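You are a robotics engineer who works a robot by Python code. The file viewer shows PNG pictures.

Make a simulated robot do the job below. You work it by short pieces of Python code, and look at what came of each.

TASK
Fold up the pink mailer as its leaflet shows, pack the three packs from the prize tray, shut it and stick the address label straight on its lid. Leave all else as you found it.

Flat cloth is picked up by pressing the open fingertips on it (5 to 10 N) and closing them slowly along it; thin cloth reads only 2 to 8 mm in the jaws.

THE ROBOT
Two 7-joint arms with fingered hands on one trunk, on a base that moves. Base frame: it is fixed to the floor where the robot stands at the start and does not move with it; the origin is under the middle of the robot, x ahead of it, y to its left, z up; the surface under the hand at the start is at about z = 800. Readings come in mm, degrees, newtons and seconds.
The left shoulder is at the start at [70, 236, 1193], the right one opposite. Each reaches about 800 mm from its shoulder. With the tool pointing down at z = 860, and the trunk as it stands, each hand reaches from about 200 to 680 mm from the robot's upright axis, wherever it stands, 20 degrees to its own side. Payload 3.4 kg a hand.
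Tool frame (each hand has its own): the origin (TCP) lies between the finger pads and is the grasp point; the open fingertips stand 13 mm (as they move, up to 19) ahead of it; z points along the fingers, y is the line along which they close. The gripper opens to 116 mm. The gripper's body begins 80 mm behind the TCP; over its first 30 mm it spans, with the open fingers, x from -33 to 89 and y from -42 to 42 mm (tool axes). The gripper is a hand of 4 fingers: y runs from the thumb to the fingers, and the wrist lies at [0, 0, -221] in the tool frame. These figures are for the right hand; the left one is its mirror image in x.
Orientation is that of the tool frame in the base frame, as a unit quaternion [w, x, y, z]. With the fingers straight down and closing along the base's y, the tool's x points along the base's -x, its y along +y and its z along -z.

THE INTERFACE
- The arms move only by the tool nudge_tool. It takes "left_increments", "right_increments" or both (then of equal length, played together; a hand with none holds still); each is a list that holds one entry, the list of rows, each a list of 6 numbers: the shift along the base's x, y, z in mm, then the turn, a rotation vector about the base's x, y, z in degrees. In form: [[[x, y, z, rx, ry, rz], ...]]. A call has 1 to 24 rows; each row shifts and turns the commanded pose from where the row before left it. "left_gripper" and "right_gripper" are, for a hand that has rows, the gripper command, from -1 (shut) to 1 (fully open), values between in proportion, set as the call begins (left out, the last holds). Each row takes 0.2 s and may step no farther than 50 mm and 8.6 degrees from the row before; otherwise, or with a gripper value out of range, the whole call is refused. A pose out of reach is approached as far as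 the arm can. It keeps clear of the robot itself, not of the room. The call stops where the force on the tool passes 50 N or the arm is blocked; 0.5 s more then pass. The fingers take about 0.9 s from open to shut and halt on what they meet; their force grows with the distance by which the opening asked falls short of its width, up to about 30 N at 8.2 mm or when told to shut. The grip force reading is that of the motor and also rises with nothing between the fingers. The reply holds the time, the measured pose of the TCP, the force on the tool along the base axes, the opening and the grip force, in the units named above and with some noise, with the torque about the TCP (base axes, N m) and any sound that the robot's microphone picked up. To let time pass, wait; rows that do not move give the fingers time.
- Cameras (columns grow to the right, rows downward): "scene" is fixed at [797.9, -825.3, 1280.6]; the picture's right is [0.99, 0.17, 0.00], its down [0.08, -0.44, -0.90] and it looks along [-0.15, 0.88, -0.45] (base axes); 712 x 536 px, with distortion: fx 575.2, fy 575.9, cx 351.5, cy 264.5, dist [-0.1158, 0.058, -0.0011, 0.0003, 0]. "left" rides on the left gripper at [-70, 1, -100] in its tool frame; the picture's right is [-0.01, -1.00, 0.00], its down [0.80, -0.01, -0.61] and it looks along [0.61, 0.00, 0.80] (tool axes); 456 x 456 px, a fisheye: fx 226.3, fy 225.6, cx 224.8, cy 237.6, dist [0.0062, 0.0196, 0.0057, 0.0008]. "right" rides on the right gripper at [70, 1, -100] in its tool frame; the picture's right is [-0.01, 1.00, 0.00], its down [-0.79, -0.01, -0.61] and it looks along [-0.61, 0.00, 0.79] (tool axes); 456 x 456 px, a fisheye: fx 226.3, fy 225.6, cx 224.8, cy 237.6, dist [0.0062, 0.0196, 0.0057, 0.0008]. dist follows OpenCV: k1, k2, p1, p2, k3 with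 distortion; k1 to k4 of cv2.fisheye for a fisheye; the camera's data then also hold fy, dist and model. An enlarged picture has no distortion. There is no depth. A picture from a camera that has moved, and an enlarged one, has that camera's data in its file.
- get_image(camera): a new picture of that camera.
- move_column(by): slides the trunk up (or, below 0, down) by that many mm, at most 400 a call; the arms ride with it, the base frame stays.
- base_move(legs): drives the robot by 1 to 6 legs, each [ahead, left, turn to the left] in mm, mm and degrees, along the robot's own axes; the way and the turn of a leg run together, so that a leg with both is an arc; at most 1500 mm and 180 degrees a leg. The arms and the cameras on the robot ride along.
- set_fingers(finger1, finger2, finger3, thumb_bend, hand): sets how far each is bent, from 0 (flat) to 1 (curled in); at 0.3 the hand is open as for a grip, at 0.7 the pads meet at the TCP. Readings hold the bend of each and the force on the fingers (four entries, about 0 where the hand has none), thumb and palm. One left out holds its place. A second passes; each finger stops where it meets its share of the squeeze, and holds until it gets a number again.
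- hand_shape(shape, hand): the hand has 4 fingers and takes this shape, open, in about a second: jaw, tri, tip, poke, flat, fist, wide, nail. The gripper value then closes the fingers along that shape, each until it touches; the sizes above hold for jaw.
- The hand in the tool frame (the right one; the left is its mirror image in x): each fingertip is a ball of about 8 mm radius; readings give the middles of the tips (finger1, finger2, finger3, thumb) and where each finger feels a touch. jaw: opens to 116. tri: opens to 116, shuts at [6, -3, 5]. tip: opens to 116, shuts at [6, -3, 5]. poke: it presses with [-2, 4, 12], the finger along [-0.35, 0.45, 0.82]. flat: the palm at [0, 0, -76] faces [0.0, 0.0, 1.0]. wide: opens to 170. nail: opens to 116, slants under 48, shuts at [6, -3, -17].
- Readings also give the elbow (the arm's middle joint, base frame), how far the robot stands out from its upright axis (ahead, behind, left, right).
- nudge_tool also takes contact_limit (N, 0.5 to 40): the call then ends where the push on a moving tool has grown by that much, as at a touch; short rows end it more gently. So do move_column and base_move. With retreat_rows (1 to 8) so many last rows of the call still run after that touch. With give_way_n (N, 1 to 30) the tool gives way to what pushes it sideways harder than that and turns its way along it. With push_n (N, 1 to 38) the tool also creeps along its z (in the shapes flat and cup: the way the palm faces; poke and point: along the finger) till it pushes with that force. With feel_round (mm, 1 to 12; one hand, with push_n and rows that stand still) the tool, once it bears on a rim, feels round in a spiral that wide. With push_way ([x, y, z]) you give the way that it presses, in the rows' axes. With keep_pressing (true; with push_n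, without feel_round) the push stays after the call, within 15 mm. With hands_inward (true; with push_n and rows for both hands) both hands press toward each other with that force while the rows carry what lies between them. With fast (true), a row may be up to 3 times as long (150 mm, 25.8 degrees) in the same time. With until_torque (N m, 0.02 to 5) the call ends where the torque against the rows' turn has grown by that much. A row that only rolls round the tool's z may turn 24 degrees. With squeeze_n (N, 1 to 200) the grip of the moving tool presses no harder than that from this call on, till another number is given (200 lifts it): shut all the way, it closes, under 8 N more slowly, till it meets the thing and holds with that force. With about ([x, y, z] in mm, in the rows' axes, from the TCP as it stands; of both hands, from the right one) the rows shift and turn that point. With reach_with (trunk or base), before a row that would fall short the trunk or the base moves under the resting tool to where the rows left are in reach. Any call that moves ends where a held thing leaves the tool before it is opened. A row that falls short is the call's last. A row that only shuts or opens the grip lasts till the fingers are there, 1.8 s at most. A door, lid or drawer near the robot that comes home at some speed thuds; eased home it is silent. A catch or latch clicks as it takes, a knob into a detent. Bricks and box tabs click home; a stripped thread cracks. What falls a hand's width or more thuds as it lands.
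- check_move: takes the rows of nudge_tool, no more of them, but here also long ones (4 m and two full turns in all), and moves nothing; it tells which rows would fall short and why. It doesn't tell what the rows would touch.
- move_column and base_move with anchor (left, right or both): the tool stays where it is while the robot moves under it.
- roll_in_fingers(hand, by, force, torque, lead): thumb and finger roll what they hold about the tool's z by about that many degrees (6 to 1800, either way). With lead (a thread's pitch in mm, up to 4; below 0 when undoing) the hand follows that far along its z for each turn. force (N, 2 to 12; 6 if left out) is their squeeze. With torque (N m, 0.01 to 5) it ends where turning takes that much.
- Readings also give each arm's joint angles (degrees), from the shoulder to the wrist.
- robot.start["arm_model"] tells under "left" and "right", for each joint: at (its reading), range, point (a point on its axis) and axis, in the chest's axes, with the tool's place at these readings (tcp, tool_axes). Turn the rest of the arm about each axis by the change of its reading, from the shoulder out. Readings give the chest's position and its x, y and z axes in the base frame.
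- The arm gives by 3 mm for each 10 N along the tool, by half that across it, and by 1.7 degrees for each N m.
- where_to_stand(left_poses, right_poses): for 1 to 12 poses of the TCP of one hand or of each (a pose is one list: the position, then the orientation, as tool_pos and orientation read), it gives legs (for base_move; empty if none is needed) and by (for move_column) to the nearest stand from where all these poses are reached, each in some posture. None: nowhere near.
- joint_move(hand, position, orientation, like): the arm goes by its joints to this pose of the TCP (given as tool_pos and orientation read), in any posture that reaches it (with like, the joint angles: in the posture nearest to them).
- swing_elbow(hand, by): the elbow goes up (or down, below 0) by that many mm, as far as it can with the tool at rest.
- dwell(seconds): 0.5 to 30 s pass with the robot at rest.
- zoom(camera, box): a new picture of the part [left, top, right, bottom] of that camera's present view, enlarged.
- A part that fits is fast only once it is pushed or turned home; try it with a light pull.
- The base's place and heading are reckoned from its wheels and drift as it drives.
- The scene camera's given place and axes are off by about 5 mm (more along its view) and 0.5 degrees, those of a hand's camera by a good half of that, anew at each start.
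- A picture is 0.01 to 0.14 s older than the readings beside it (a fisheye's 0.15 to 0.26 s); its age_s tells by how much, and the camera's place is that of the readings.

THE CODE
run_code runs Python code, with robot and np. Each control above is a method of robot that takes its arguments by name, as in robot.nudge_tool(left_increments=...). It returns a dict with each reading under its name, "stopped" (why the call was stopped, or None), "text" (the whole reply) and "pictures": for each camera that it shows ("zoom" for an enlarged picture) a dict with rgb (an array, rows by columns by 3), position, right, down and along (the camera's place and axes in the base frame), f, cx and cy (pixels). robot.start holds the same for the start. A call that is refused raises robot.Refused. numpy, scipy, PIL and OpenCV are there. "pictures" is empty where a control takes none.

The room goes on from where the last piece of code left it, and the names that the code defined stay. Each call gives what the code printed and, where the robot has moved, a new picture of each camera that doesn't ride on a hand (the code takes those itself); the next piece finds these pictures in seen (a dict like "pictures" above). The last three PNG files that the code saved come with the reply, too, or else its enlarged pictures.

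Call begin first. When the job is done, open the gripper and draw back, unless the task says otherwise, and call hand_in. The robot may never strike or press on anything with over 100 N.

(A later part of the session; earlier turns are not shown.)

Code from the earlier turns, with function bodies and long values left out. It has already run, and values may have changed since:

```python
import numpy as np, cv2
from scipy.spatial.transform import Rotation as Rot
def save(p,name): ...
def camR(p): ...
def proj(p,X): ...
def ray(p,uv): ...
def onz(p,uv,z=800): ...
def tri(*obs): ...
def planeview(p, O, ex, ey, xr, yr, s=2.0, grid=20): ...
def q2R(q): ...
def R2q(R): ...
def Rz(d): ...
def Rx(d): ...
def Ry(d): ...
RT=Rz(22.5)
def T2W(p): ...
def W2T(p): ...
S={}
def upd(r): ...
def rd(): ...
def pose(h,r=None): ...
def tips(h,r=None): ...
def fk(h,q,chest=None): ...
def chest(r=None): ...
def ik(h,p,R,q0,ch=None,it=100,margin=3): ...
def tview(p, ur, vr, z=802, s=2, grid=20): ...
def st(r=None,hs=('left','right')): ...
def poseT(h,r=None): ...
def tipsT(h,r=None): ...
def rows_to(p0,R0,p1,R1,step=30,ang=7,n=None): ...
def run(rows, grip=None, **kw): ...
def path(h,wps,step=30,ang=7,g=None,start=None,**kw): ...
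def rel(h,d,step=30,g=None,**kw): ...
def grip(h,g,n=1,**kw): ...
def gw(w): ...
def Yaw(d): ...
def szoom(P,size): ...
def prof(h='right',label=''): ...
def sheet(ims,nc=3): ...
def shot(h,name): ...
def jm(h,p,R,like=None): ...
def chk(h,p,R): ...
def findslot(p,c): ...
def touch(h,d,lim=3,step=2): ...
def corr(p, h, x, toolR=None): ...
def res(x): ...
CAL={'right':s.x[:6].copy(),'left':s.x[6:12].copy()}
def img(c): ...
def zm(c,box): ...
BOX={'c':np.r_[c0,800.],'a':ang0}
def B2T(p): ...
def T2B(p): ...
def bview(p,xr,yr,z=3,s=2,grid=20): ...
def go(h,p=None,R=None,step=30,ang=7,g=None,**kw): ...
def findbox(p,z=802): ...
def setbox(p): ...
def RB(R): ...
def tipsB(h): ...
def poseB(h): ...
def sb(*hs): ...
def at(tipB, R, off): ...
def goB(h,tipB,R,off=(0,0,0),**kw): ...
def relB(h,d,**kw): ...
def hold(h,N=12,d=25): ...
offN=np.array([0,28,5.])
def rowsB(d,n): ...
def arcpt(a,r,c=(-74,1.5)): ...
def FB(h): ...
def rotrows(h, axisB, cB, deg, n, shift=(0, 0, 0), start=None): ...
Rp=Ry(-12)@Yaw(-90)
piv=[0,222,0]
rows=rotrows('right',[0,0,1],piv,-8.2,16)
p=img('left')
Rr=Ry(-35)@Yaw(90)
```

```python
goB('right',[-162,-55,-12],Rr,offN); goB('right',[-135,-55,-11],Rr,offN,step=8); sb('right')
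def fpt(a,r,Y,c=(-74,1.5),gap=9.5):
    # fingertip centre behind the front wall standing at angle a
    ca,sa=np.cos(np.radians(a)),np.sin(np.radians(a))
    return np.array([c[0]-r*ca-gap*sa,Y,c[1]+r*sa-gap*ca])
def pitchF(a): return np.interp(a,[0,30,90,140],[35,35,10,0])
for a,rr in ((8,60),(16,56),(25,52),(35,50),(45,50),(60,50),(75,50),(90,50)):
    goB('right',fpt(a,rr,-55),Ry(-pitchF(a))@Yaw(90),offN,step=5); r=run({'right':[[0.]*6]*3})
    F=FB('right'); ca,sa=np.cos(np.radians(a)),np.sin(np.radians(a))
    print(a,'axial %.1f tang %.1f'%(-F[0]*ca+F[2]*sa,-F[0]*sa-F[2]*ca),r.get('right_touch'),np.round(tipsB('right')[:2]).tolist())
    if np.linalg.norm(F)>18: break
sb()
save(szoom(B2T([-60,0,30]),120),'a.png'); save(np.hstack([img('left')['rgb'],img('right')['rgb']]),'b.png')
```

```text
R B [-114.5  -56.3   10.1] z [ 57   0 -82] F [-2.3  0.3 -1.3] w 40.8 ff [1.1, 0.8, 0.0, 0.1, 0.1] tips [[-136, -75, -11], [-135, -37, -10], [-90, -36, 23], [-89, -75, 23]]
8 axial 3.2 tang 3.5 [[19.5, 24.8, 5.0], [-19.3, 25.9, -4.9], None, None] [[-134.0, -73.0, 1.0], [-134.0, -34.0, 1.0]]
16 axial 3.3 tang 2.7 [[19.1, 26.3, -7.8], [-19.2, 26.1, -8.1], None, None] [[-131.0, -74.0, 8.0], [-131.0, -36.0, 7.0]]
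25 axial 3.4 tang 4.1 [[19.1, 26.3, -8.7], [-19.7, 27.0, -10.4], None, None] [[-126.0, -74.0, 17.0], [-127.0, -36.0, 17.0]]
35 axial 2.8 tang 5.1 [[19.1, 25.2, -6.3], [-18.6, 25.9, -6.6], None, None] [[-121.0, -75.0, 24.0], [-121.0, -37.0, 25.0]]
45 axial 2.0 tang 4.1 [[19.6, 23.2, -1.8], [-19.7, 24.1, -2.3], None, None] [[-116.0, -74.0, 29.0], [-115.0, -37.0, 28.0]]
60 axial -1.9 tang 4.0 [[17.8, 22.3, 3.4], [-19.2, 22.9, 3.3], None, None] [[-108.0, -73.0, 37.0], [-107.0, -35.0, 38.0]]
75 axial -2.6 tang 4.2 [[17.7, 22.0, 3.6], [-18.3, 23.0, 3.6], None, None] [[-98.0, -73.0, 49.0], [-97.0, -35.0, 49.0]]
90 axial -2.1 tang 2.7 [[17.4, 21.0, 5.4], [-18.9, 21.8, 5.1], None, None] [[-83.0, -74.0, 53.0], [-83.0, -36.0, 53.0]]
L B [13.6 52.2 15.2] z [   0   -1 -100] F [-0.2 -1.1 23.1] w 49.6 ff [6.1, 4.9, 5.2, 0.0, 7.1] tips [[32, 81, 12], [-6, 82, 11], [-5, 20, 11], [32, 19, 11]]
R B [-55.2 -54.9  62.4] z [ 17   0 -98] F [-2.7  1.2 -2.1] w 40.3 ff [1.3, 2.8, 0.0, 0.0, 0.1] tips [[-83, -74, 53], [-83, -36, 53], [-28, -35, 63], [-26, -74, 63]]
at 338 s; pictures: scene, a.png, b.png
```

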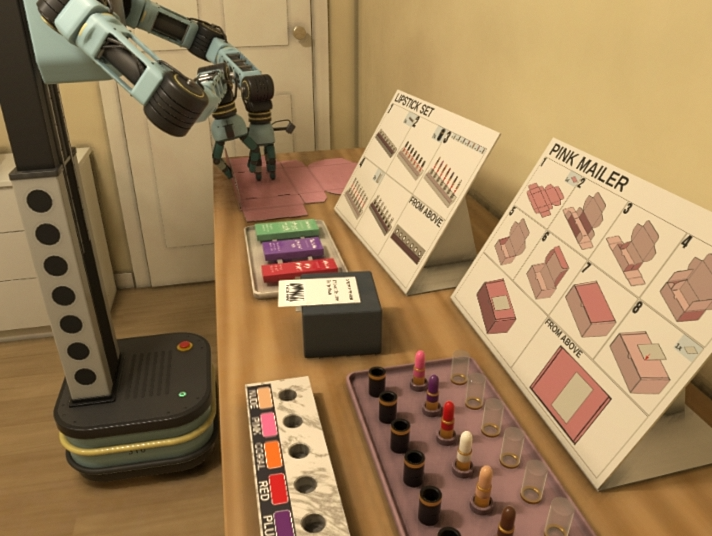

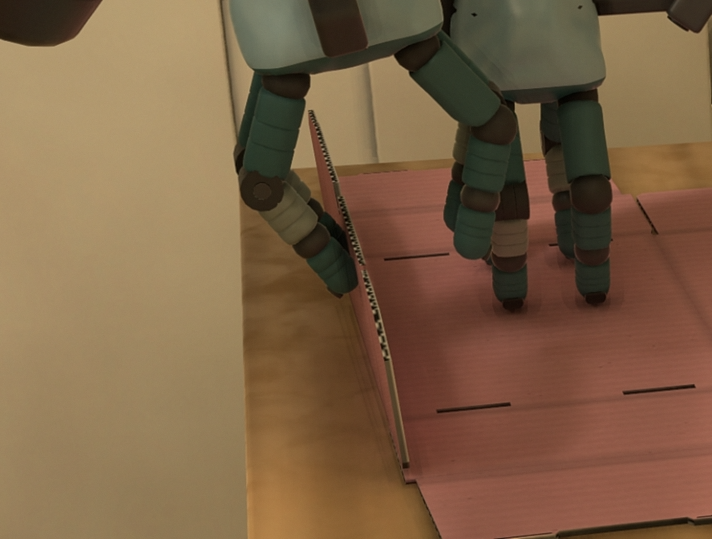

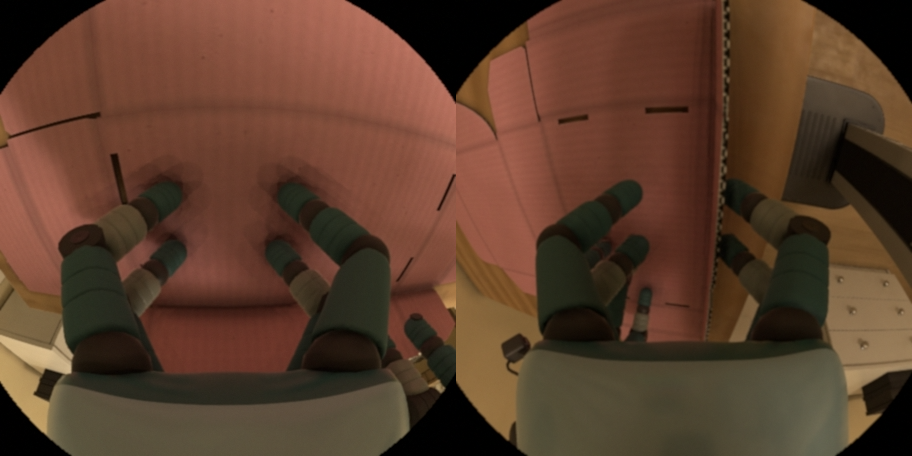

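```python
helper4=r'''
def rotl(c,ax,deg):
    M=np.eye(4); R=Rot.from_rotvec(np.asarray(ax,float)*np.radians(deg)).as_matrix(); M[:3,:3]=R; M[:3,3]=np.asarray(c,float)-R@np.asarray(c,float); return M
def model(A,zt=3):
    g=lambda k:A.get(k,0); hz=1.5; P={}
    def add(n,M,pts): P[n]=np.array([(M@np.array([x,y,zt,1.]))[:3] for x,y in pts])
    I=np.eye(4)
    add('base',I,[(-74,-115),(-74,115),(74,115),(74,-115)])
    F=rotl([-74,0,hz],[0,1,0],g('f')); add('f',F,[(-74,-112),(-74,112),(-142,112),(-142,-112)])
    Bk=rotl([74,0,hz],[0,-1,0],g('b')); add('b',Bk,[(74,-112),(74,112),(141,112),(141,-112)])
    L=Bk@rotl([141,0,hz],[0,-1,0],g('l')); add('l',L,[(141,-104),(141,104),(281,104),(281,-104)])
    add('t',L@rotl([281,0,hz],[0,-1,0],g('t')),[(281,-98),(281,98),(330,98),(342,86),(342,-86),(330,-98)])
    for s,n in ((1,'L'),(-1,'R')):
        add('ef'+n,F@rotl([0,112*s,hz],[s,0,0],g('ef'+n)),[(-77,112*s),(-77,181*s),(-124,181*s),(-136,157*s),(-139,112*s)])
        add('eb'+n,Bk@rotl([0,112*s,hz],[s,0,0],g('eb'+n)),[(77,112*s),(77,181*s),(124,181*s),(136,157*s),(139,112*s)])
        add('d'+n,L@rotl([0,104*s,hz],[s,0,0],g('d'+n)),[(143,104*s),(147,122*s),(165,141*s),(203,161*s),(222,162*s),(256,158*s),(274,104*s)])
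        O=rotl([0,115*s,hz],[s,0,0],g('s'+n)); add('s'+n,O,[(-75,115*s),(75,115*s),(75,182*s),(-75,182*s)])
        Sp=O@rotl([0,182*s,hz],[s,0,0],g('p'+n)); In=Sp@rotl([0,190*s,hz],[s,0,0],g('i'+n))
        add('i'+n,In,[(-71,190*s),(71,190*s),(68,255*s),(-68,255*s)])
    return P
def over(p,A,names=None,k=1,off=(0,0,0)):
    im=p['rgb'].copy()
    if k!=1: im=cv2.resize(im,None,fx=k,fy=k,interpolation=cv2.INTER_CUBIC)
    for n,pts in model(A).items():
        if names and n not in names: continue
        q=np.vstack([np.linspace(pts[i],pts[(i+1)%len(pts)],12) for i in range(len(pts))])
        W=(B2T(q)+np.asarray(off))@RT.T; uv=(proj(p,W)+0.5)*k-0.5
        cv2.polylines(im,[np.round(uv*8).astype(np.int32)],True,(0,255,255),1,cv2.LINE_AA,3)
    return im
def pxB(p,uv,axis,val):
    o,d=ray(p,uv); o=T2B(W2T(o)); d=Rz(-BOX['a'])@W2T(d); return o+d*(val-o[axis])/d[axis]
def triB(*obs):
    X,e=tri(*obs); return T2B(W2T(X)),e
def xsec(p,Y,xr=(-180,180),zr=(-20,160),s=2.5,grid=20):
    R=RT@Rz(BOX['a']); return planeview(p,T2W(B2T([0,Y,0])),R[:,0],R[:,2],xr,zr,s=s,grid=grid)
def ysec(p,X,yr=(-260,260),zr=(-20,160),s=2,grid=20):
    R=RT@Rz(BOX['a']); return planeview(p,T2W(B2T([X,0,0])),-R[:,1],R[:,2],(-yr[1],-yr[0]),zr,s=s,grid=grid)
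'''
open('helper4.py','w').write(helper4); exec(helper4)
z0=szoom(B2T([-60,-100,30]),110)
for a in (80,70,60,50,40,30):
    goB('right',fpt(a,52,-55),Ry(-pitchF(a))@Yaw(90),offN,step=5); r=run({'right':[[0.]*6]*3})
    F=FB('right'); ca,sa=np.cos(np.radians(a)),np.sin(np.radians(a))
    print(a,'tang %.1f'%(-F[0]*sa-F[2]*ca),r['right_finger forces'][:2])
z1=szoom(B2T([-60,-100,30]),110)
save(over(z0,{'f':90}),'a.png'); save(over(z1,{'f':60}),'b.png')
save(np.vstack([xsec(z0,-181,(-180,60),(-20,100)),xsec(z1,-181,(-180,60),(-20,100))]),'c.png')
```

```text
80 tang 1.0 [0.4, 1.4]
70 tang 1.3 [0.2, 0.8]
60 tang 0.8 [0.2, 0.0]
50 tang 0.3 [0.0, 0.1]
40 tang 0.4 [0.0, 0.1]
30 tang -0.0 [0.0, 0.1]
at 348 s; pictures: scene, a.png, b.png, c.png
```

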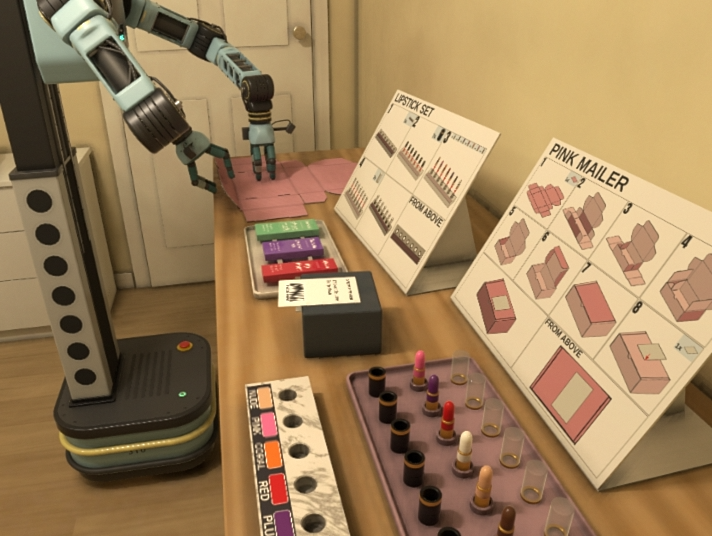

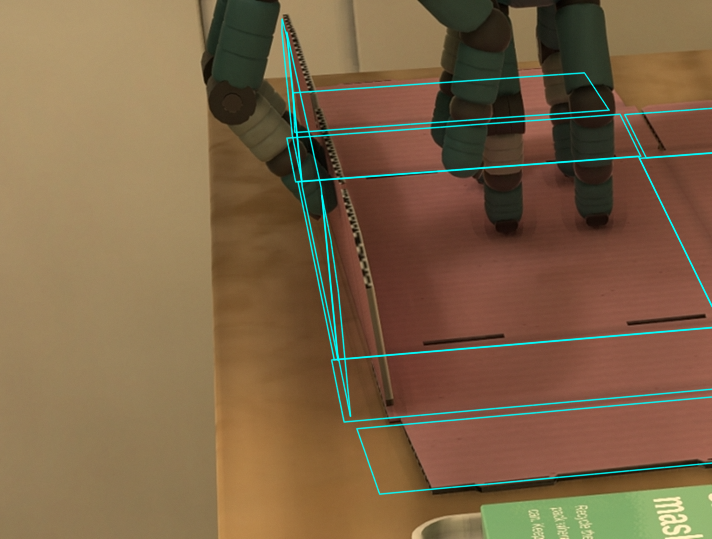

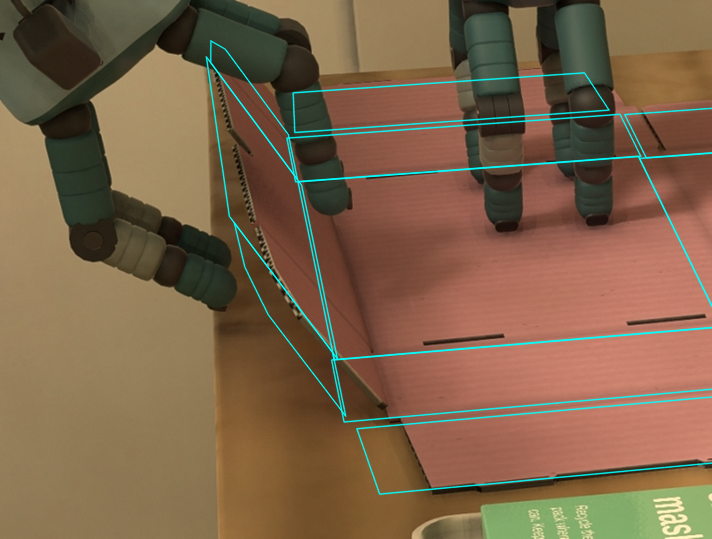

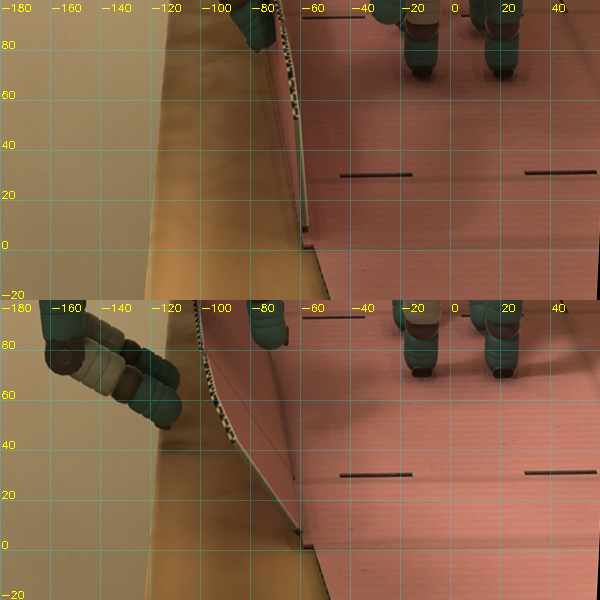

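```python
goB('right',[-130,-70,90],Ry(-15)@Yaw(90),offN)
relB('left',[0,0,70]); grip('left',1,n=3); rd()
pL=img('left'); pR=img('right')
save(np.hstack([bview(pL,(-160,160),(-200,200),s=1.6),bview(pR,(-160,160),(-200,200),s=1.6)]),'a.png')
def findslot2(p,cB,wx=30,wy=16):
    s=4; im=bview(p,(cB[0]-wx,cB[0]+wx),(cB[1]-wy,cB[1]+wy),z=2.5,s=s,grid=0).astype(float)
    g=im[...,0]; bg=np.median(g); m=(g<bg*0.78).astype(np.uint8)
    n,lab,stt,cen=cv2.connectedComponentsWithStats(m); best=None
    for i in range(1,n):
        x,y,w,h_,a=stt[i]
        if 24*s<h_<35*s and w<12*s and x>0 and y>0 and x+w<g.shape[1] and y+h_<g.shape[0]:
            mm=cv2.dilate((lab==i).astype(np.uint8),np.ones((3,3)))>0
            wt=np.clip(bg*0.9-g,0,None)*mm; yy,xx=np.mgrid[:g.shape[0],:g.shape[1]]
            best=np.array([cB[0]+wx-(wt*yy).sum()/wt.sum()/s, cB[1]+wy-(wt*xx).sum()/wt.sum()/s])
    return best
SL=[(38.4,109),(-38.4,109),(38.4,-109),(-38.4,-109)]
def findbox(*ps,apply=False):
    P=[];Q=[]
    for p in ps:
        for c in SL:
            f=findslot2(p,c)
            if f is not None: P.append(c); Q.append(f)
    if len(set(P))<2: print('slots',P,Q); return None
    P=np.array(P);Q=np.array(Q); Pm=P-P.mean(0); Qm=Q-Q.mean(0)
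    a=np.degrees(np.arctan2((Pm[:,0]*Qm[:,1]-Pm[:,1]*Qm[:,0]).sum(),(Pm*Qm).sum()))
    c=Q.mean(0)-Rz(a)[:2,:2]@P.mean(0); rs=Q-(P@Rz(a)[:2,:2].T+c)
    print('box shift',c,round(a,2),'n',len(P),'res %.1f'%np.abs(rs).max())
    if apply: BOX['c']=B2T([c[0],c[1],0]); BOX['a']+=a; print('BOX',BOX)
    return c,a
findbox(pL); findbox(pR); findbox(pL,pR,apply=True)
z1=szoom(B2T([0,0,0]),130); findbox(z1)
save(bview(z1,(-160,160),(-260,260),s=1.6),'b.png')
```

```text
STOP: stopped in row 3 (left hand): the held thing left the tool; the commanded pose is now the measured one
box shift [ 2.4 -0.1] 0.42 n 3 res 2.2
box shift [-0.9 -1.8] 0.48 n 3 res 0.8
box shift [ 0.8 -1. ] 0.24 n 6 res 3.2
BOX {'c': array([495.5, 383. , 800. ]), 'a': np.float64(2.0788539785369617)}
box shift [10.6  7.7] 0.98 n 2 res 0.7
at 353 s; pictures: scene, a.png, b.png
```

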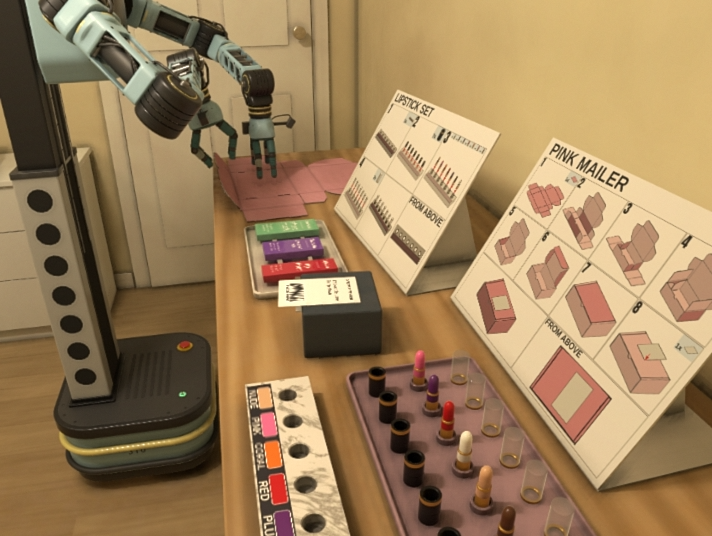

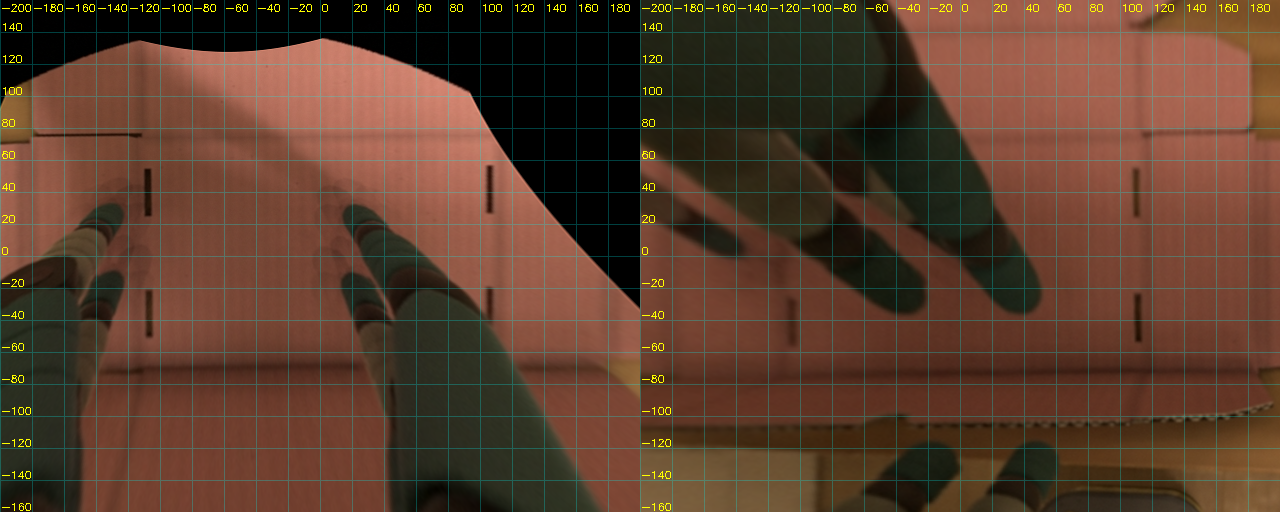

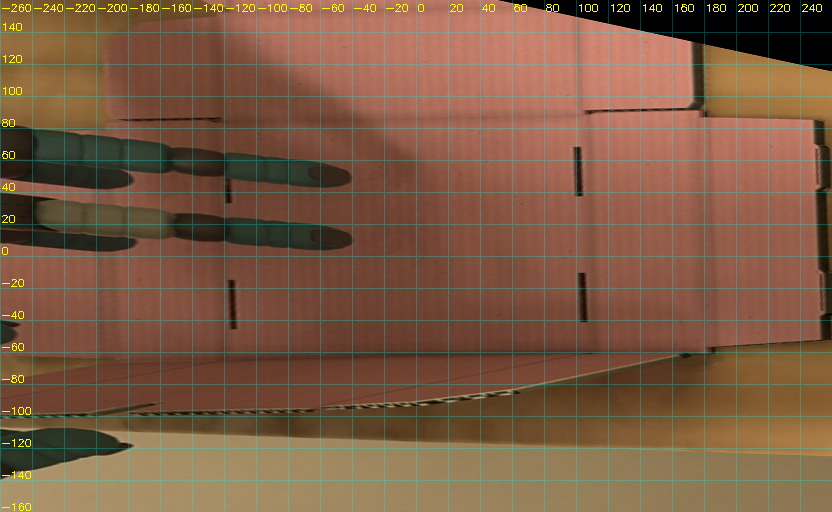

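```python
SC={'R':np.eye(3),'t':np.zeros(3)}
def scorr(p):
    q=dict(p); q['position']=SC['R']@np.asarray(p['position'])+SC['t']
    for k in ('right','down','along'): q[k]=SC['R']@np.asarray(p[k])
    return q
def sc_update(c,a):
    # the scene camera shows the box shifted by c (box frame) and turned by a: undo
    C=T2W(BOX['c']); Cs=T2W(B2T([c[0],c[1],0])); R=Rz(-a)
    SC['t']=R@(SC['t']-Cs)+C; SC['R']=R@SC['R']
sc_update([10.6,8.5],0.9)
def img(c):
    p=robot.get_image(camera=c)['pictures'][c]
    return corr(p,c,CAL[c]) if c in CAL else scorr(p)
def zm(c,box):
    p=robot.zoom(camera=c,box=[int(b) for b in box])['pictures']['zoom']
    return corr(p,c,CAL[c]) if c in CAL else scorr(p)
def szoom(P,size):
    ps=scorr(robot.start['pictures']['scene'])
    uv=proj(ps,T2W(P)); return zm('scene',[max(0,uv[0]-size/2),max(0,uv[1]-size*0.375),min(712,uv[0]+size/2),min(536,uv[1]+size*0.375)])
CARRY=[False]
import re
def run(rows,grip=None,**kw):
    n=max(len(v) for v in rows.values())
    rows={h:list(v)+[[0.]*6]*(n-len(v)) for h,v in rows.items()}
    i=0; tries=0
    while i<n:
        a={h+'_increments':[v[i:i+24]] for h,v in rows.items()}
        if grip:
            for h,g in grip.items(): a[h+'_gripper']=g
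        r=upd(robot.nudge_tool(**a,**kw))
        if r['stopped']:
            if 'held thing left' in r['stopped'] and not CARRY[0] and tries<3:
                k=int(re.search(r'row (\d+)',r['stopped']).group(1)); i+=k; tries+=1; print('(let go in row %d, going on)'%k); continue
            print('STOP:',r['stopped'][:70]); break
        if 'out of reach' in r['text']: print('SHORT:',[l for l in r['text'].split('\n') if 'out of reach' in l]); break
        i+=24
    return r
def hold(h,N=12,d=25):
    touch(h,[0,0,-d],3); return run({h:[[0.]*6]*6},push_n=N,keep_pressing=True)
goB('left',[25,10,45],Yaw(0),g=1); goB('left',[25,10,24],Yaw(0)); hold('left',22); sb('left')
offS=np.array([0,-5,4.5]); Rs=Ry(-35)@Yaw(90)
goB('right',[-150,0,75],Ry(-20)@Yaw(90),offS,g=-1); goB('right',fpt(40,56,0),Rs,offS); st(hs=['right'])
def pushF(angs,Y=0,r_=52):
    for a in angs:
        goB('right',fpt(a,r_,Y),Rs,offS,step=6); r=run({'right':[[0.]*6]*3})
        F=FB('right'); ca,sa=np.cos(np.radians(a)),np.sin(np.radians(a))
        print(a,'tang %.1f'%(-F[0]*sa-F[2]*ca),r['right_finger forces'][:5],np.round(tipsB('right')[2:]).tolist())
pushF((55,70,85,100,115))
z0=szoom(B2T([-60,-100,30]),110)
pushF((100,85,70))
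z1=szoom(B2T([-60,-100,30]),110)
save(np.vstack([xsec(z0,-181,(-180,60),(-20,100)),xsec(z1,-181,(-180,60),(-20,100))]),'c.png'); save(over(z1,{'f':83}),'b.png')
```

```text
STOP: stopped in row 7 (left hand): the force on the tool changed by as much
L B [27.  10.9 12.4] z [   1   -1 -100] F [-1.2  1.5 22.4] w 115.6 ff [5.4, 6.3, 5.2, 0.0, 5.4] tips [[46, 78, 9], [8, 78, 7], [7, -56, 8], [46, -55, 8]]
R T [367.5 381.4 830.9] z [ 57   2 -82] y [-82  -3 -57] F [-1.4  0.6  0.6] w 0.0 ff [0.0, 0.0, 1.7, 0.1, 0.0, 0.0] q [  38   20 -105  119   -2  -98  -78]
  >> None ['left_touch: [[-19.0, 65.6, 9.9], [18.4, 67.1, 10.6], [19.2, -66.6, 9.8], [-18.1, -66.3, 10.6]]', 'right_touch: [-, -, [-18.9, -31.1, -12.5], -]']
55 tang 0.9 [0.0, 0.1, 1.2, 0.0, 0.0] [[-111.0, 16.0, 41.0], [-114.0, -20.0, 37.0]]
70 tang 2.0 [0.0, 0.0, 2.0, 0.0, 0.0] [[-101.0, 19.0, 51.0], [-105.0, -17.0, 47.0]]
85 tang 2.4 [0.0, 0.0, 0.1, 0.0, 0.1] [[-85.0, 19.0, 56.0], [-89.0, -18.0, 52.0]]
100 tang 3.1 [0.0, 0.0, 0.1, 0.0, 0.1] [[-73.0, 18.0, 57.0], [-75.0, -18.0, 54.0]]
115 tang 3.2 [0.0, 0.1, 0.0, 0.1, 0.0] [[-62.0, 19.0, 57.0], [-64.0, -17.0, 53.0]]
100 tang 2.3 [0.1, 0.0, 0.1, 0.0, 0.1] [[-71.0, 17.0, 56.0], [-76.0, -20.0, 52.0]]
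85 tang 0.9 [0.0, 0.1, 0.1, 0.1, 0.0] [[-85.0, 19.0, 56.0], [-90.0, -18.0, 52.0]]
70 tang 0.0 [0.1, 0.1, 0.1, 0.1, 0.0] [[-99.0, 19.0, 51.0], [-103.0, -18.0, 47.0]]
at 377 s; pictures: scene, c.png, b.png
```

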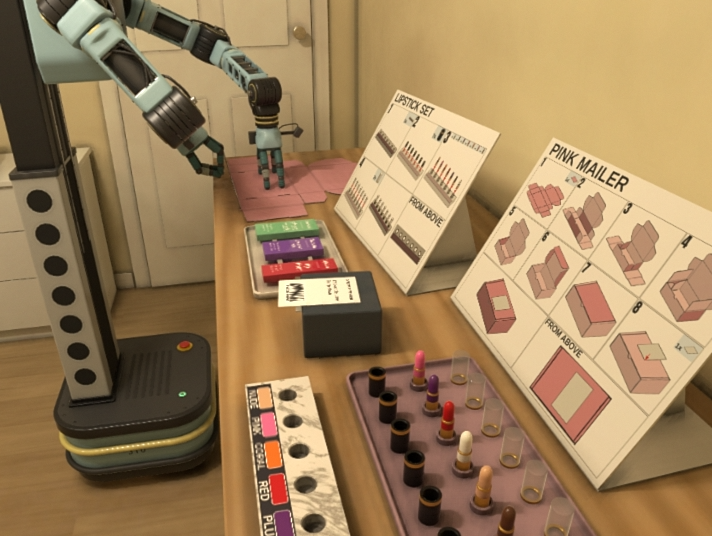

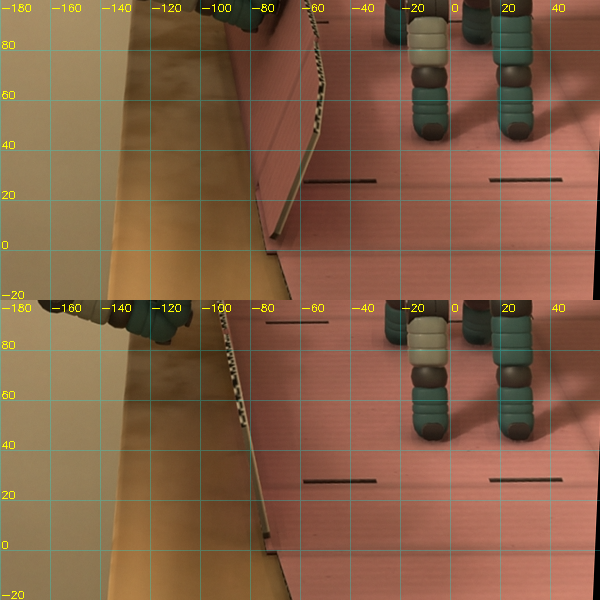

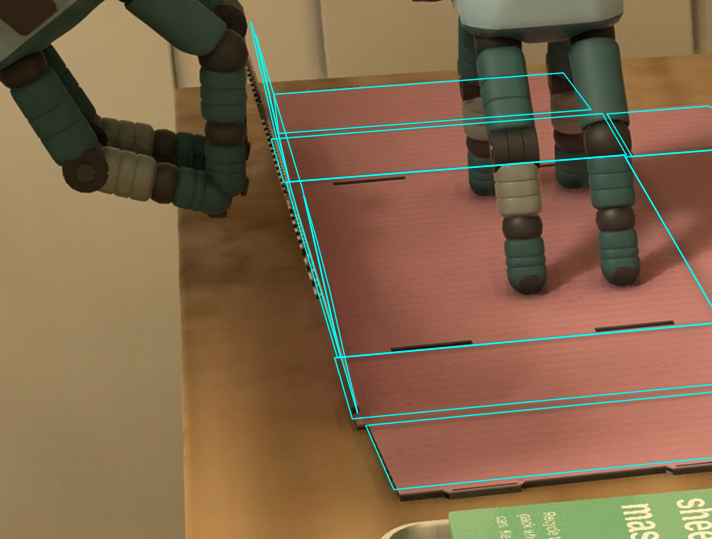

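```python
pushF((90,110,120,127))
z0=szoom(B2T([-60,-100,30]),110)
pushF((110,90,72))
z1=szoom(B2T([-60,-100,30]),110)
save(np.vstack([xsec(z0,-181,(-180,60),(-20,100)),xsec(z1,-181,(-180,60),(-20,100))]),'c.png')
```

```text
90 tang 0.9 [0.0, 0.1, 0.0, 0.0, 0.0] [[-83.0, 20.0, 58.0], [-87.0, -17.0, 54.0]]
110 tang 3.5 [0.1, 0.0, 0.0, 0.0, 0.0] [[-63.0, 17.0, 58.0], [-65.0, -20.0, 55.0]]
120 tang 1.9 [0.0, 0.0, 0.1, 0.1, 0.1] [[-58.0, 18.0, 55.0], [-61.0, -19.0, 52.0]]
127 tang 4.1 [0.1, 0.0, 0.0, 0.0, 0.0] [[-49.0, 20.0, 50.0], [-52.0, -16.0, 47.0]]
110 tang 1.4 [0.1, 0.1, 0.0, 0.0, 0.0] [[-64.0, 20.0, 56.0], [-67.0, -17.0, 52.0]]
90 tang 0.7 [0.0, 0.0, 0.0, 0.1, 0.0] [[-83.0, 20.0, 58.0], [-86.0, -17.0, 54.0]]
72 tang -0.8 [0.1, 0.0, 0.1, 0.1, 0.1] [[-98.0, 18.0, 52.0], [-100.0, -19.0, 48.0]]
at 391 s; pictures: scene, c.png
```

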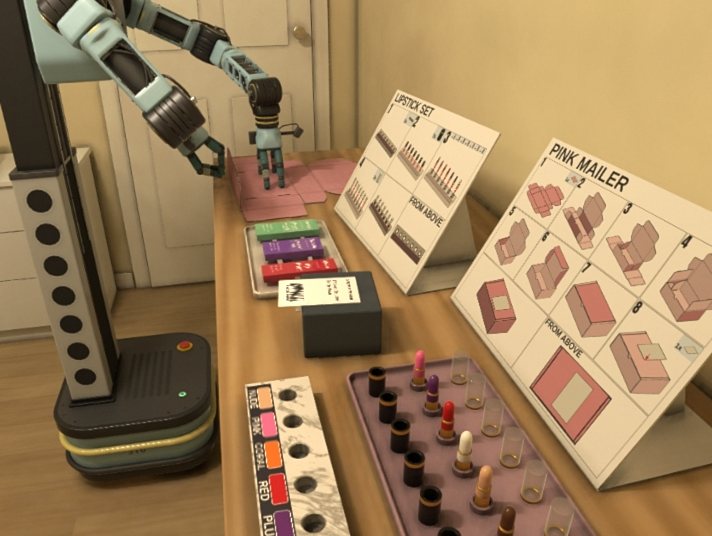

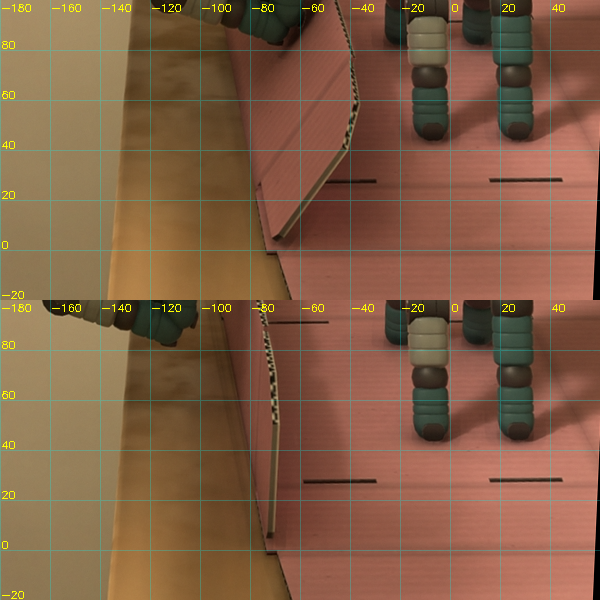

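```python
goB('right',[-120,0,110],Ry(-15)@Yaw(90),offS)
relB('left',[0,0,90]); goB('left',[60,230,130],Yaw(0),g=gw(44))
upd(robot.move_column(by=-50))
goB('right',[-72,0,105],Yaw(90),g=gw(40)); rd(); pR=img('right'); findbox(pR)
goB('right',[-72,0,46],Yaw(90)); sb('right')
grip('right',-1,n=4,squeeze_n=20); sb('right')
CARRY[0]=True
relB('right',[4,0,85],step=8); rd(); sb('right'); print(S['r']['right_torque'])
CARRY[0]=False
pL=img('left'); z1=szoom(B2T([60,0,50]),170)
save(z1,'a.png'); save(pL,'b.png'); save(xsec(z1,-181,(-120,300),(-20,180)),'c.png')
```

```text
box shift [-0.6  0.3] 0.59 n 2 res 1.7
R B [-73.4  -0.6  45.5] z [   0    0 -100] F [-0.4  0.7  0.4] w 40.4 ff [0.0, 0.1, 0.1, 0.0, 0.1] tips [[-101, -19, 41], [-102, 19, 42], [-47, 19, 42], [-45, -19, 42]]
R B [-72.6  -0.   43.8] z [   0    0 -100] F [0.2 0.4 0.6] w 5.3 ff [16.2, 14.7, 13.9, 0.0, 16.8] tips [[-80, -19, 40], [-81, 18, 42], [-67, 19, 41], [-67, -18, 40]]
R B [-67.6   0.5 129.5] z [   0    0 -100] F [ 0.6 -0.5  0. ] w 5.2 ff [15.8, 14.6, 15.1, 0.0, 15.5] tips [[-75, -19, 126], [-76, 18, 127], [-62, 19, 127], [-62, -17, 126]]
[0.01, 0.04, -0.05]
at 407 s; pictures: scene, a.png, b.png, c.png
```

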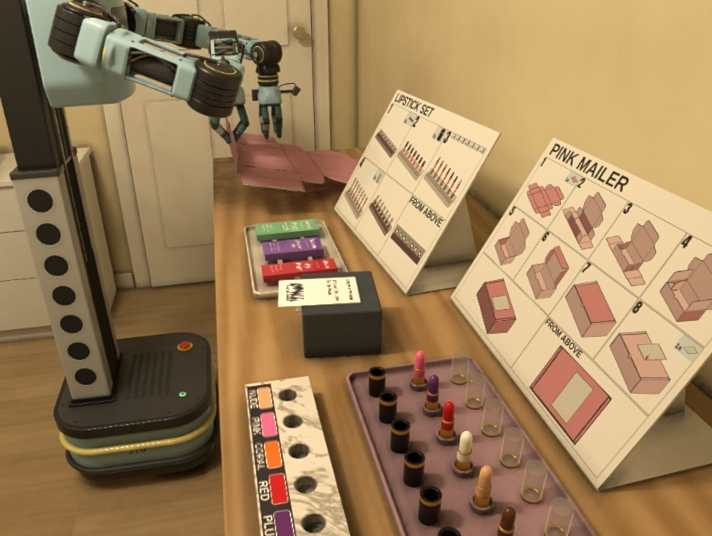

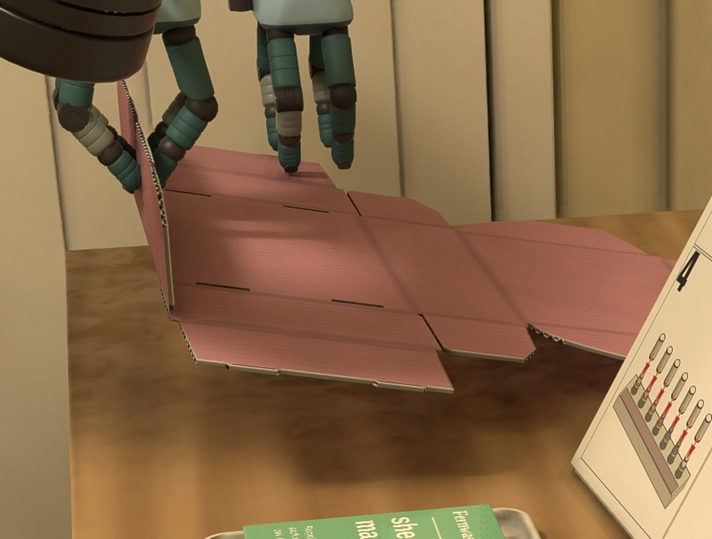

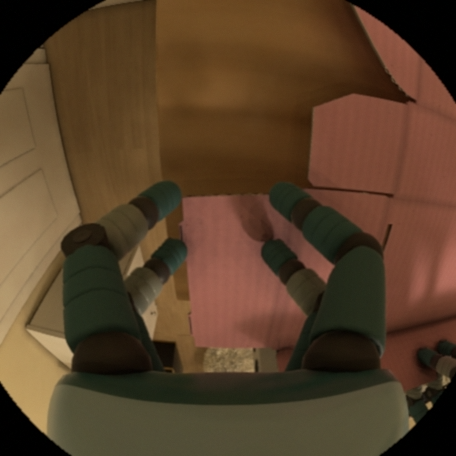

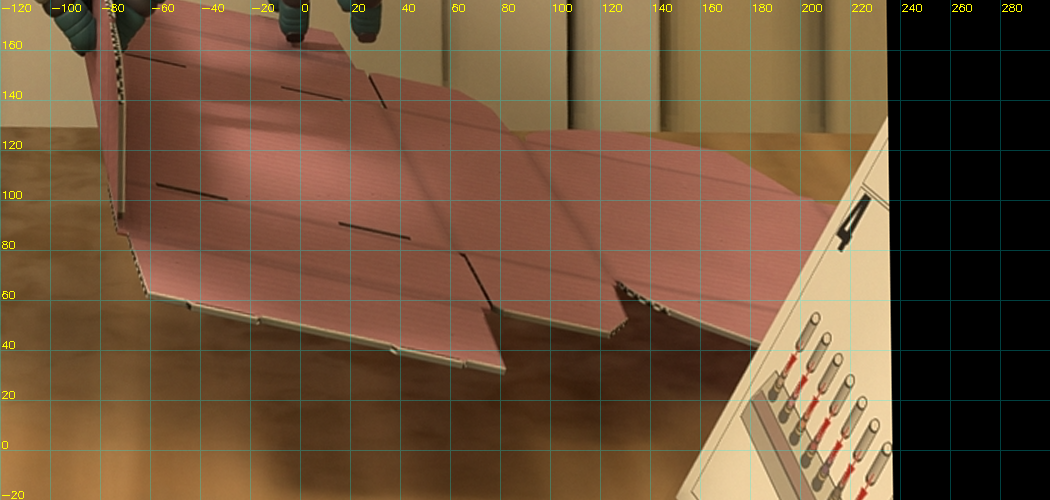

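```python
def RL(psi,phi=60,az=15): return Rz(az)@Rx(-phi)@Rz(0)@Yaw(0)@Rz(psi)
print(RL(0),RL(90))
offL=np.array([0,38,5.])
goB('left',[150,240,100],Rz(15)@Rx(-25)@Yaw(0),offL,g=gw(60))
goB('left',[158,215,50],RL(0),offL); st(hs=['left'])
goB('left',[160,200,12],RL(0),offL); rd(); sb('left')
pL=img('left'); save(pL,'b.png')
```

```text
[[-1.  -0.1  0.2]
 [-0.3  0.5 -0.8]
 [ 0.  -0.9 -0.5]] [[-0.1  1.   0.2]
 [ 0.5  0.3 -0.8]
 [-0.9 -0.  -0.5]]
L T [650.9 590.1 884.5] z [ 25 -82 -51] y [-15  49 -86] F [ 0.3 -0.2  0.5] w 59.4 ff [0.0, 0.0, 0.0, 0.0, 0.1, 0.0] q [ 46  50 -58  70 -51  56 -86]
  >> None ['right_touch: [[19.4, 3.2, 3.1], [-20.0, 3.6, 1.8], [-18.7, -0.5, 1.7], [18.4, -0.4, 3.0]]']
L B [162.2 186.5  45.9] z [ 22 -84 -50] F [-0.  -0.3 -0.1] w 59.4 ff [0.1, 0.0, 0.0, 0.1, 0.0] tips [[177, 205, 10], [140, 195, 10], [150, 159, 76], [187, 169, 77]]
at 411 s; pictures: scene, b.png
```

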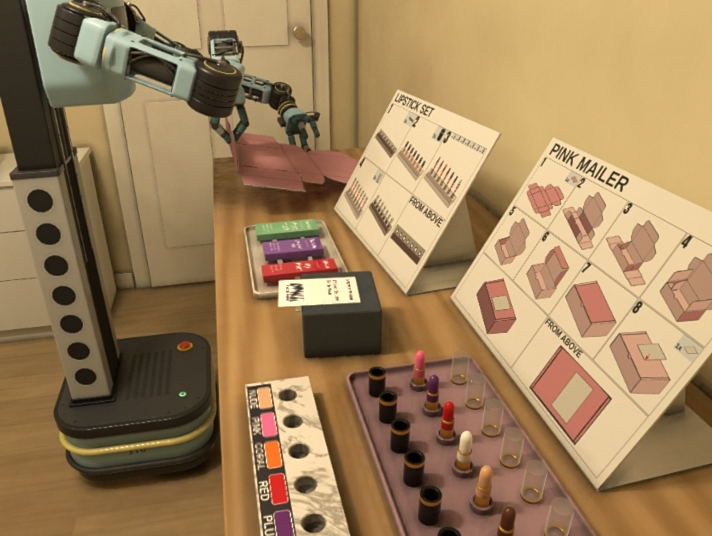

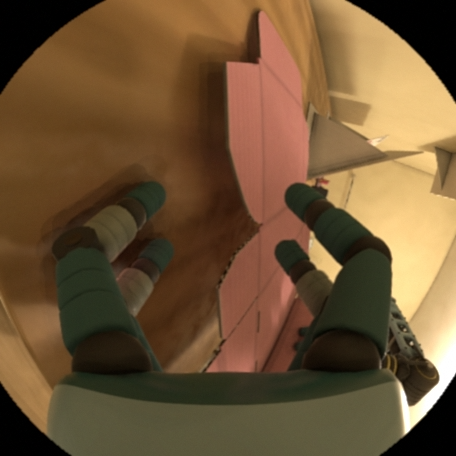

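```python
goB('left',[183,120,12],RL(0),offL,step=12); sb('left')
CARRY[0]=True
goB('right',[-71,0,48],Yaw(90),step=8); sb()
CARRY[0]=False
grip('right',gw(40),n=4,squeeze_n=200); relB('right',[0,0,65]); 
goB('right',[-20,-10,110],Yaw(0),g=1); rd(); pR=img('right'); findbox(pR,apply=True); sb(); 
z1=szoom(B2T([60,0,50]),170); save(z1,'a.png'); save(np.hstack([img('left')['rgb'],pR['rgb']]),'b.png')
```

```text
L B [187.1 103.1  51.5] z [ 24 -83 -50] F [-0.4  0.4  0.2] w 59.4 ff [0.2, 0.0, 0.0, 0.0, 0.0] tips [[202, 122, 16], [165, 112, 16], [175, 75, 82], [212, 86, 82]]
L B [187.1 102.6  51.6] z [ 23 -84 -50] F [ 0.2  0.2 -0.3] w 60.0 ff [0.0, 0.6, 0.0, 0.0, 0.0] tips [[202, 121, 16], [165, 111, 16], [175, 75, 82], [212, 85, 82]]
R B [-69.7   0.5  44.5] z [   0    0 -100] F [ 0.2 -0.4  0. ] w 5.7 ff [14.2, 17.5, 17.2, 0.1, 14.9] tips [[-77, -19, 41], [-78, 18, 42], [-66, 19, 44], [-64, -17, 41]]
slots [(38.4, -109)] [array([  47.6, -110.5])]
L B [187.3 102.7  51.6] z [ 23 -83 -50] F [-1.1 -0.7  0.2] w 59.9 ff [0.0, 0.5, 0.1, 0.1, 0.0] tips [[201, 123, 17], [164, 112, 17], [175, 75, 82], [212, 85, 82]]
R B [-19.3  -7.1 112.4] z [   0    0 -100] F [ 0.4 -1.2  0.6] w 115.9 ff [0.0, 0.0, 0.0, 0.0, 0.1] tips [[-37, 59, 108], [0, 59, 107], [-1, -73, 107], [-38, -74, 108]]
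at 423 s; pictures: scene, a.png, b.png
```

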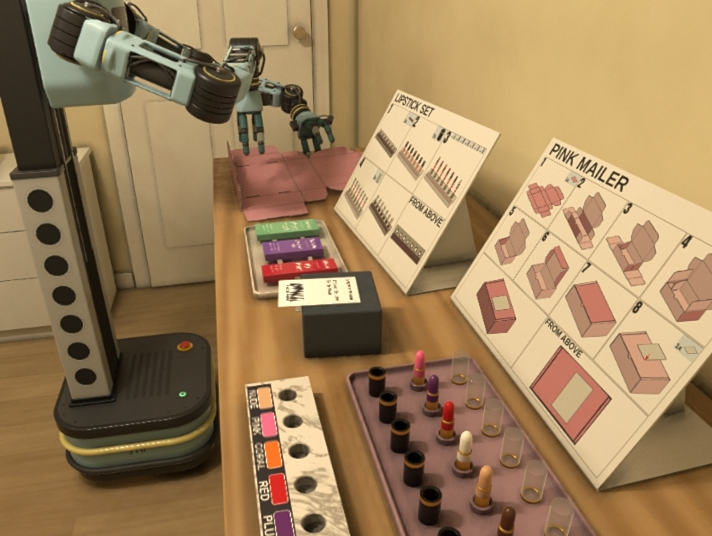

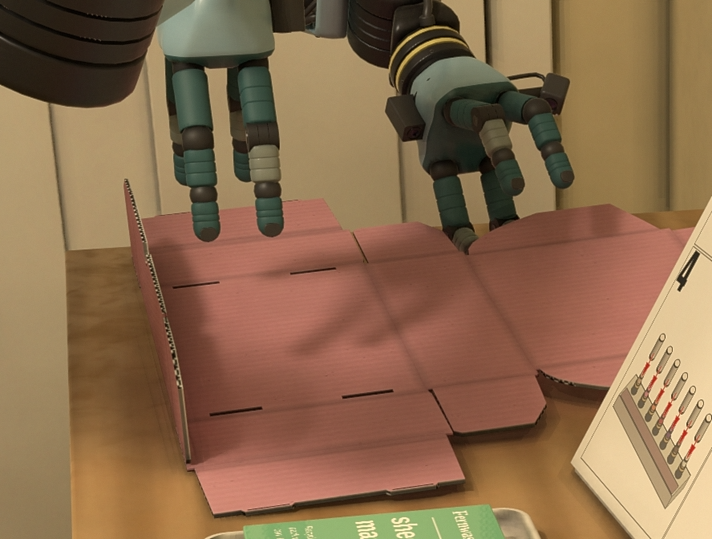

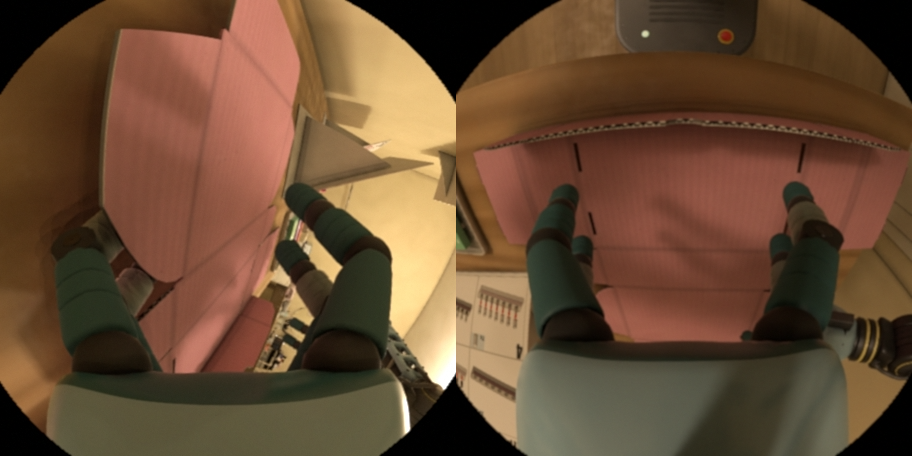

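```python
goB('right',[-15,5,45],Yaw(0)); relB('right',[0,0,-22],step=4); hold('right',22,d=15); sb()
pR=img('right'); z1=szoom(B2T([60,0,30]),150); findbox(pR); findbox(z1)
save(over(z1,{'f':92,'b':10}),'a.png'); save(bview(pR,(-100,200),(-220,220)),'b.png')
```

```text
STOP: stopped in row 4 (right hand): the force on the tool changed by as muc
L B [184.8 102.9  49.2] z [ 23 -84 -50] F [-0.7  0.3 -4.3] w 59.9 ff [0.0, 3.8, 0.1, 0.0, 0.1] tips [[199, 123, 15], [162, 113, 13], [172, 76, 80], [210, 86, 80]]
R B [-16.9   3.8  12.9] z [   0    0 -100] F [ 1.7 -2.9 20.4] w 115.2 ff [5.7, 4.6, 4.3, 0.0, 5.6] tips [[-36, 70, 9], [2, 71, 9], [2, -63, 10], [-35, -63, 9]]
slots [] []
box shift [ 3.2 -1.1] 0.52 n 2 res 1.3
at 429 s; pictures: scene, a.png, b.png
```

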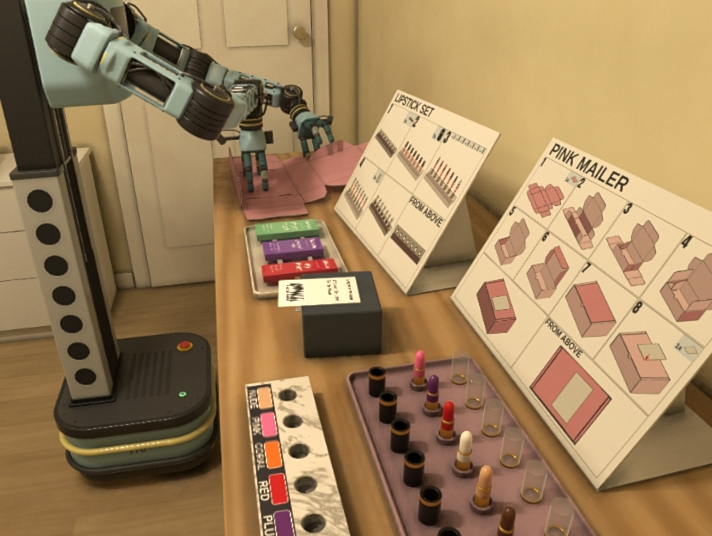

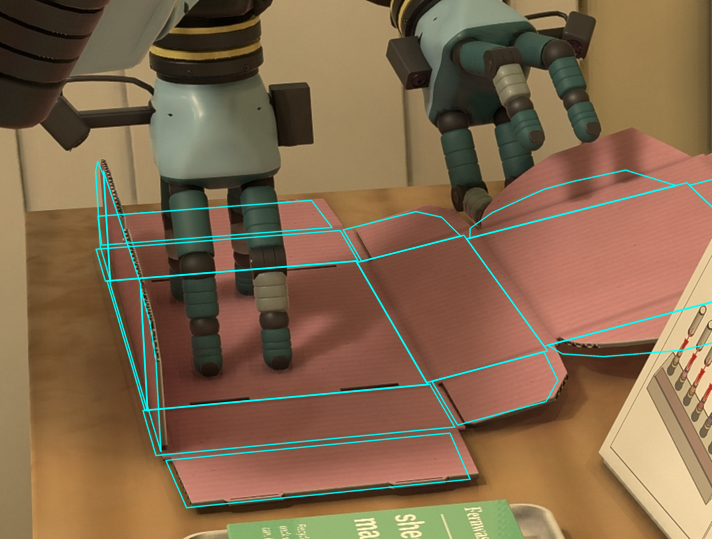

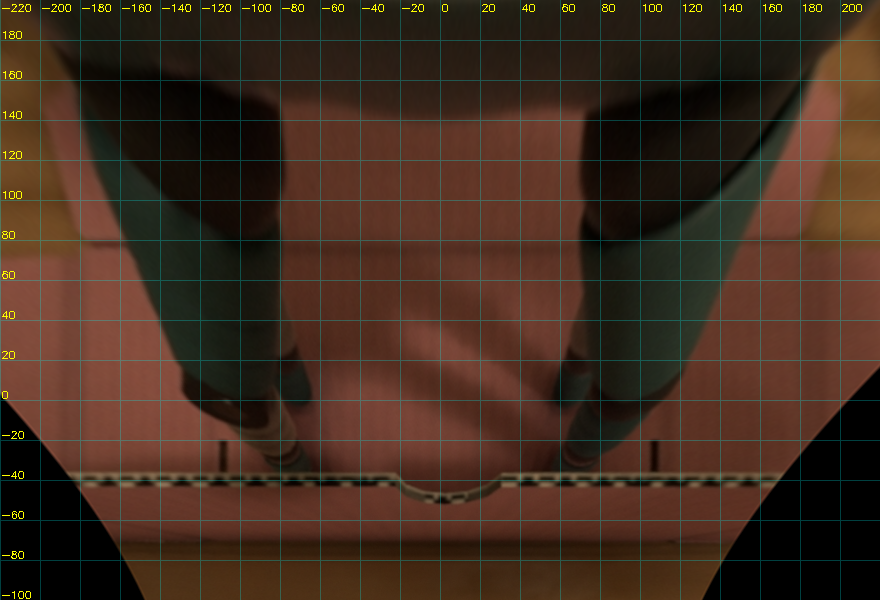

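```python
BOX['c']=B2T([3,-1,0])
def bpt(a,r,Y,gap=9.5):
    ca,sa=np.cos(np.radians(a)),np.sin(np.radians(a))
    return np.array([74+r*ca+gap*sa,Y,1.5+r*sa-gap*ca])
for a in (20,30,40,50,60):
    goB('left',bpt(a,110,117),RL(a*0.75),offL,step=6); r=run({'left':[[0.]*6]*3})
    F=FB('left'); ca,sa=np.cos(np.radians(a)),np.sin(np.radians(a))
    print(a,'tang %.1f rad %.1f y %.1f'%(F[0]*sa-F[2]*ca,F[0]*ca+F[2]*sa,F[1]),r.get('left_touch'),np.round(r['left_joint angles']))
    if np.linalg.norm(F)>10: break
sb()
z1=szoom(B2T([60,0,90]),190); save(over(z1,{'f':92,'b':55,'l':8}),'a.png'); save(img('left'),'b.png')
```

```text
20 tang 2.6 rad -0.8 y 0.5 [None, [19.2, 36.1, -19.2], None, None] [ 47.  37. -61.  66. -59.  48. -95.]
30 tang 4.6 rad -1.8 y -0.1 [None, [20.0, 37.0, -18.5], None, None] [ 47.  41. -61.  74. -62.  46. -97.]
40 tang 2.0 rad 0.2 y 1.4 [[-17.2, 35.0, -53.1], [19.8, 32.4, 2.5], None, None] [  46.   44.  -60.   80.  -63.   46. -101.]
50 tang 3.3 rad -1.2 y 0.3 [None, [20.9, 32.5, 2.5], None, None] [  44.   48.  -59.   87.  -65.   44. -104.]
60 tang 2.7 rad -0.6 y -0.1 [None, [21.7, 31.5, 2.9], None, None] [  43.   52.  -59.   94.  -66.   42. -109.]
L B [114.4 101.9 118.3] z [ 23 -84 -50] F [ 2.1 -0.1 -1.9] w 59.6 ff [0.1, 2.7, 0.0, 0.0, 0.1] tips [[152, 116, 105], [124, 121, 81], [78, 81, 127], [108, 75, 151]]
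R B [-18.8   4.2  13.3] z [   1    0 -100] F [-0.3 -1.9 22.1] w 114.8 ff [7.1, 4.4, 5.9, 0.0, 5.4] tips [[-38, 70, 8], [0, 69, 9], [1, -62, 8], [-38, -62, 9]]
at 441 s; pictures: scene, a.png, b.png
```

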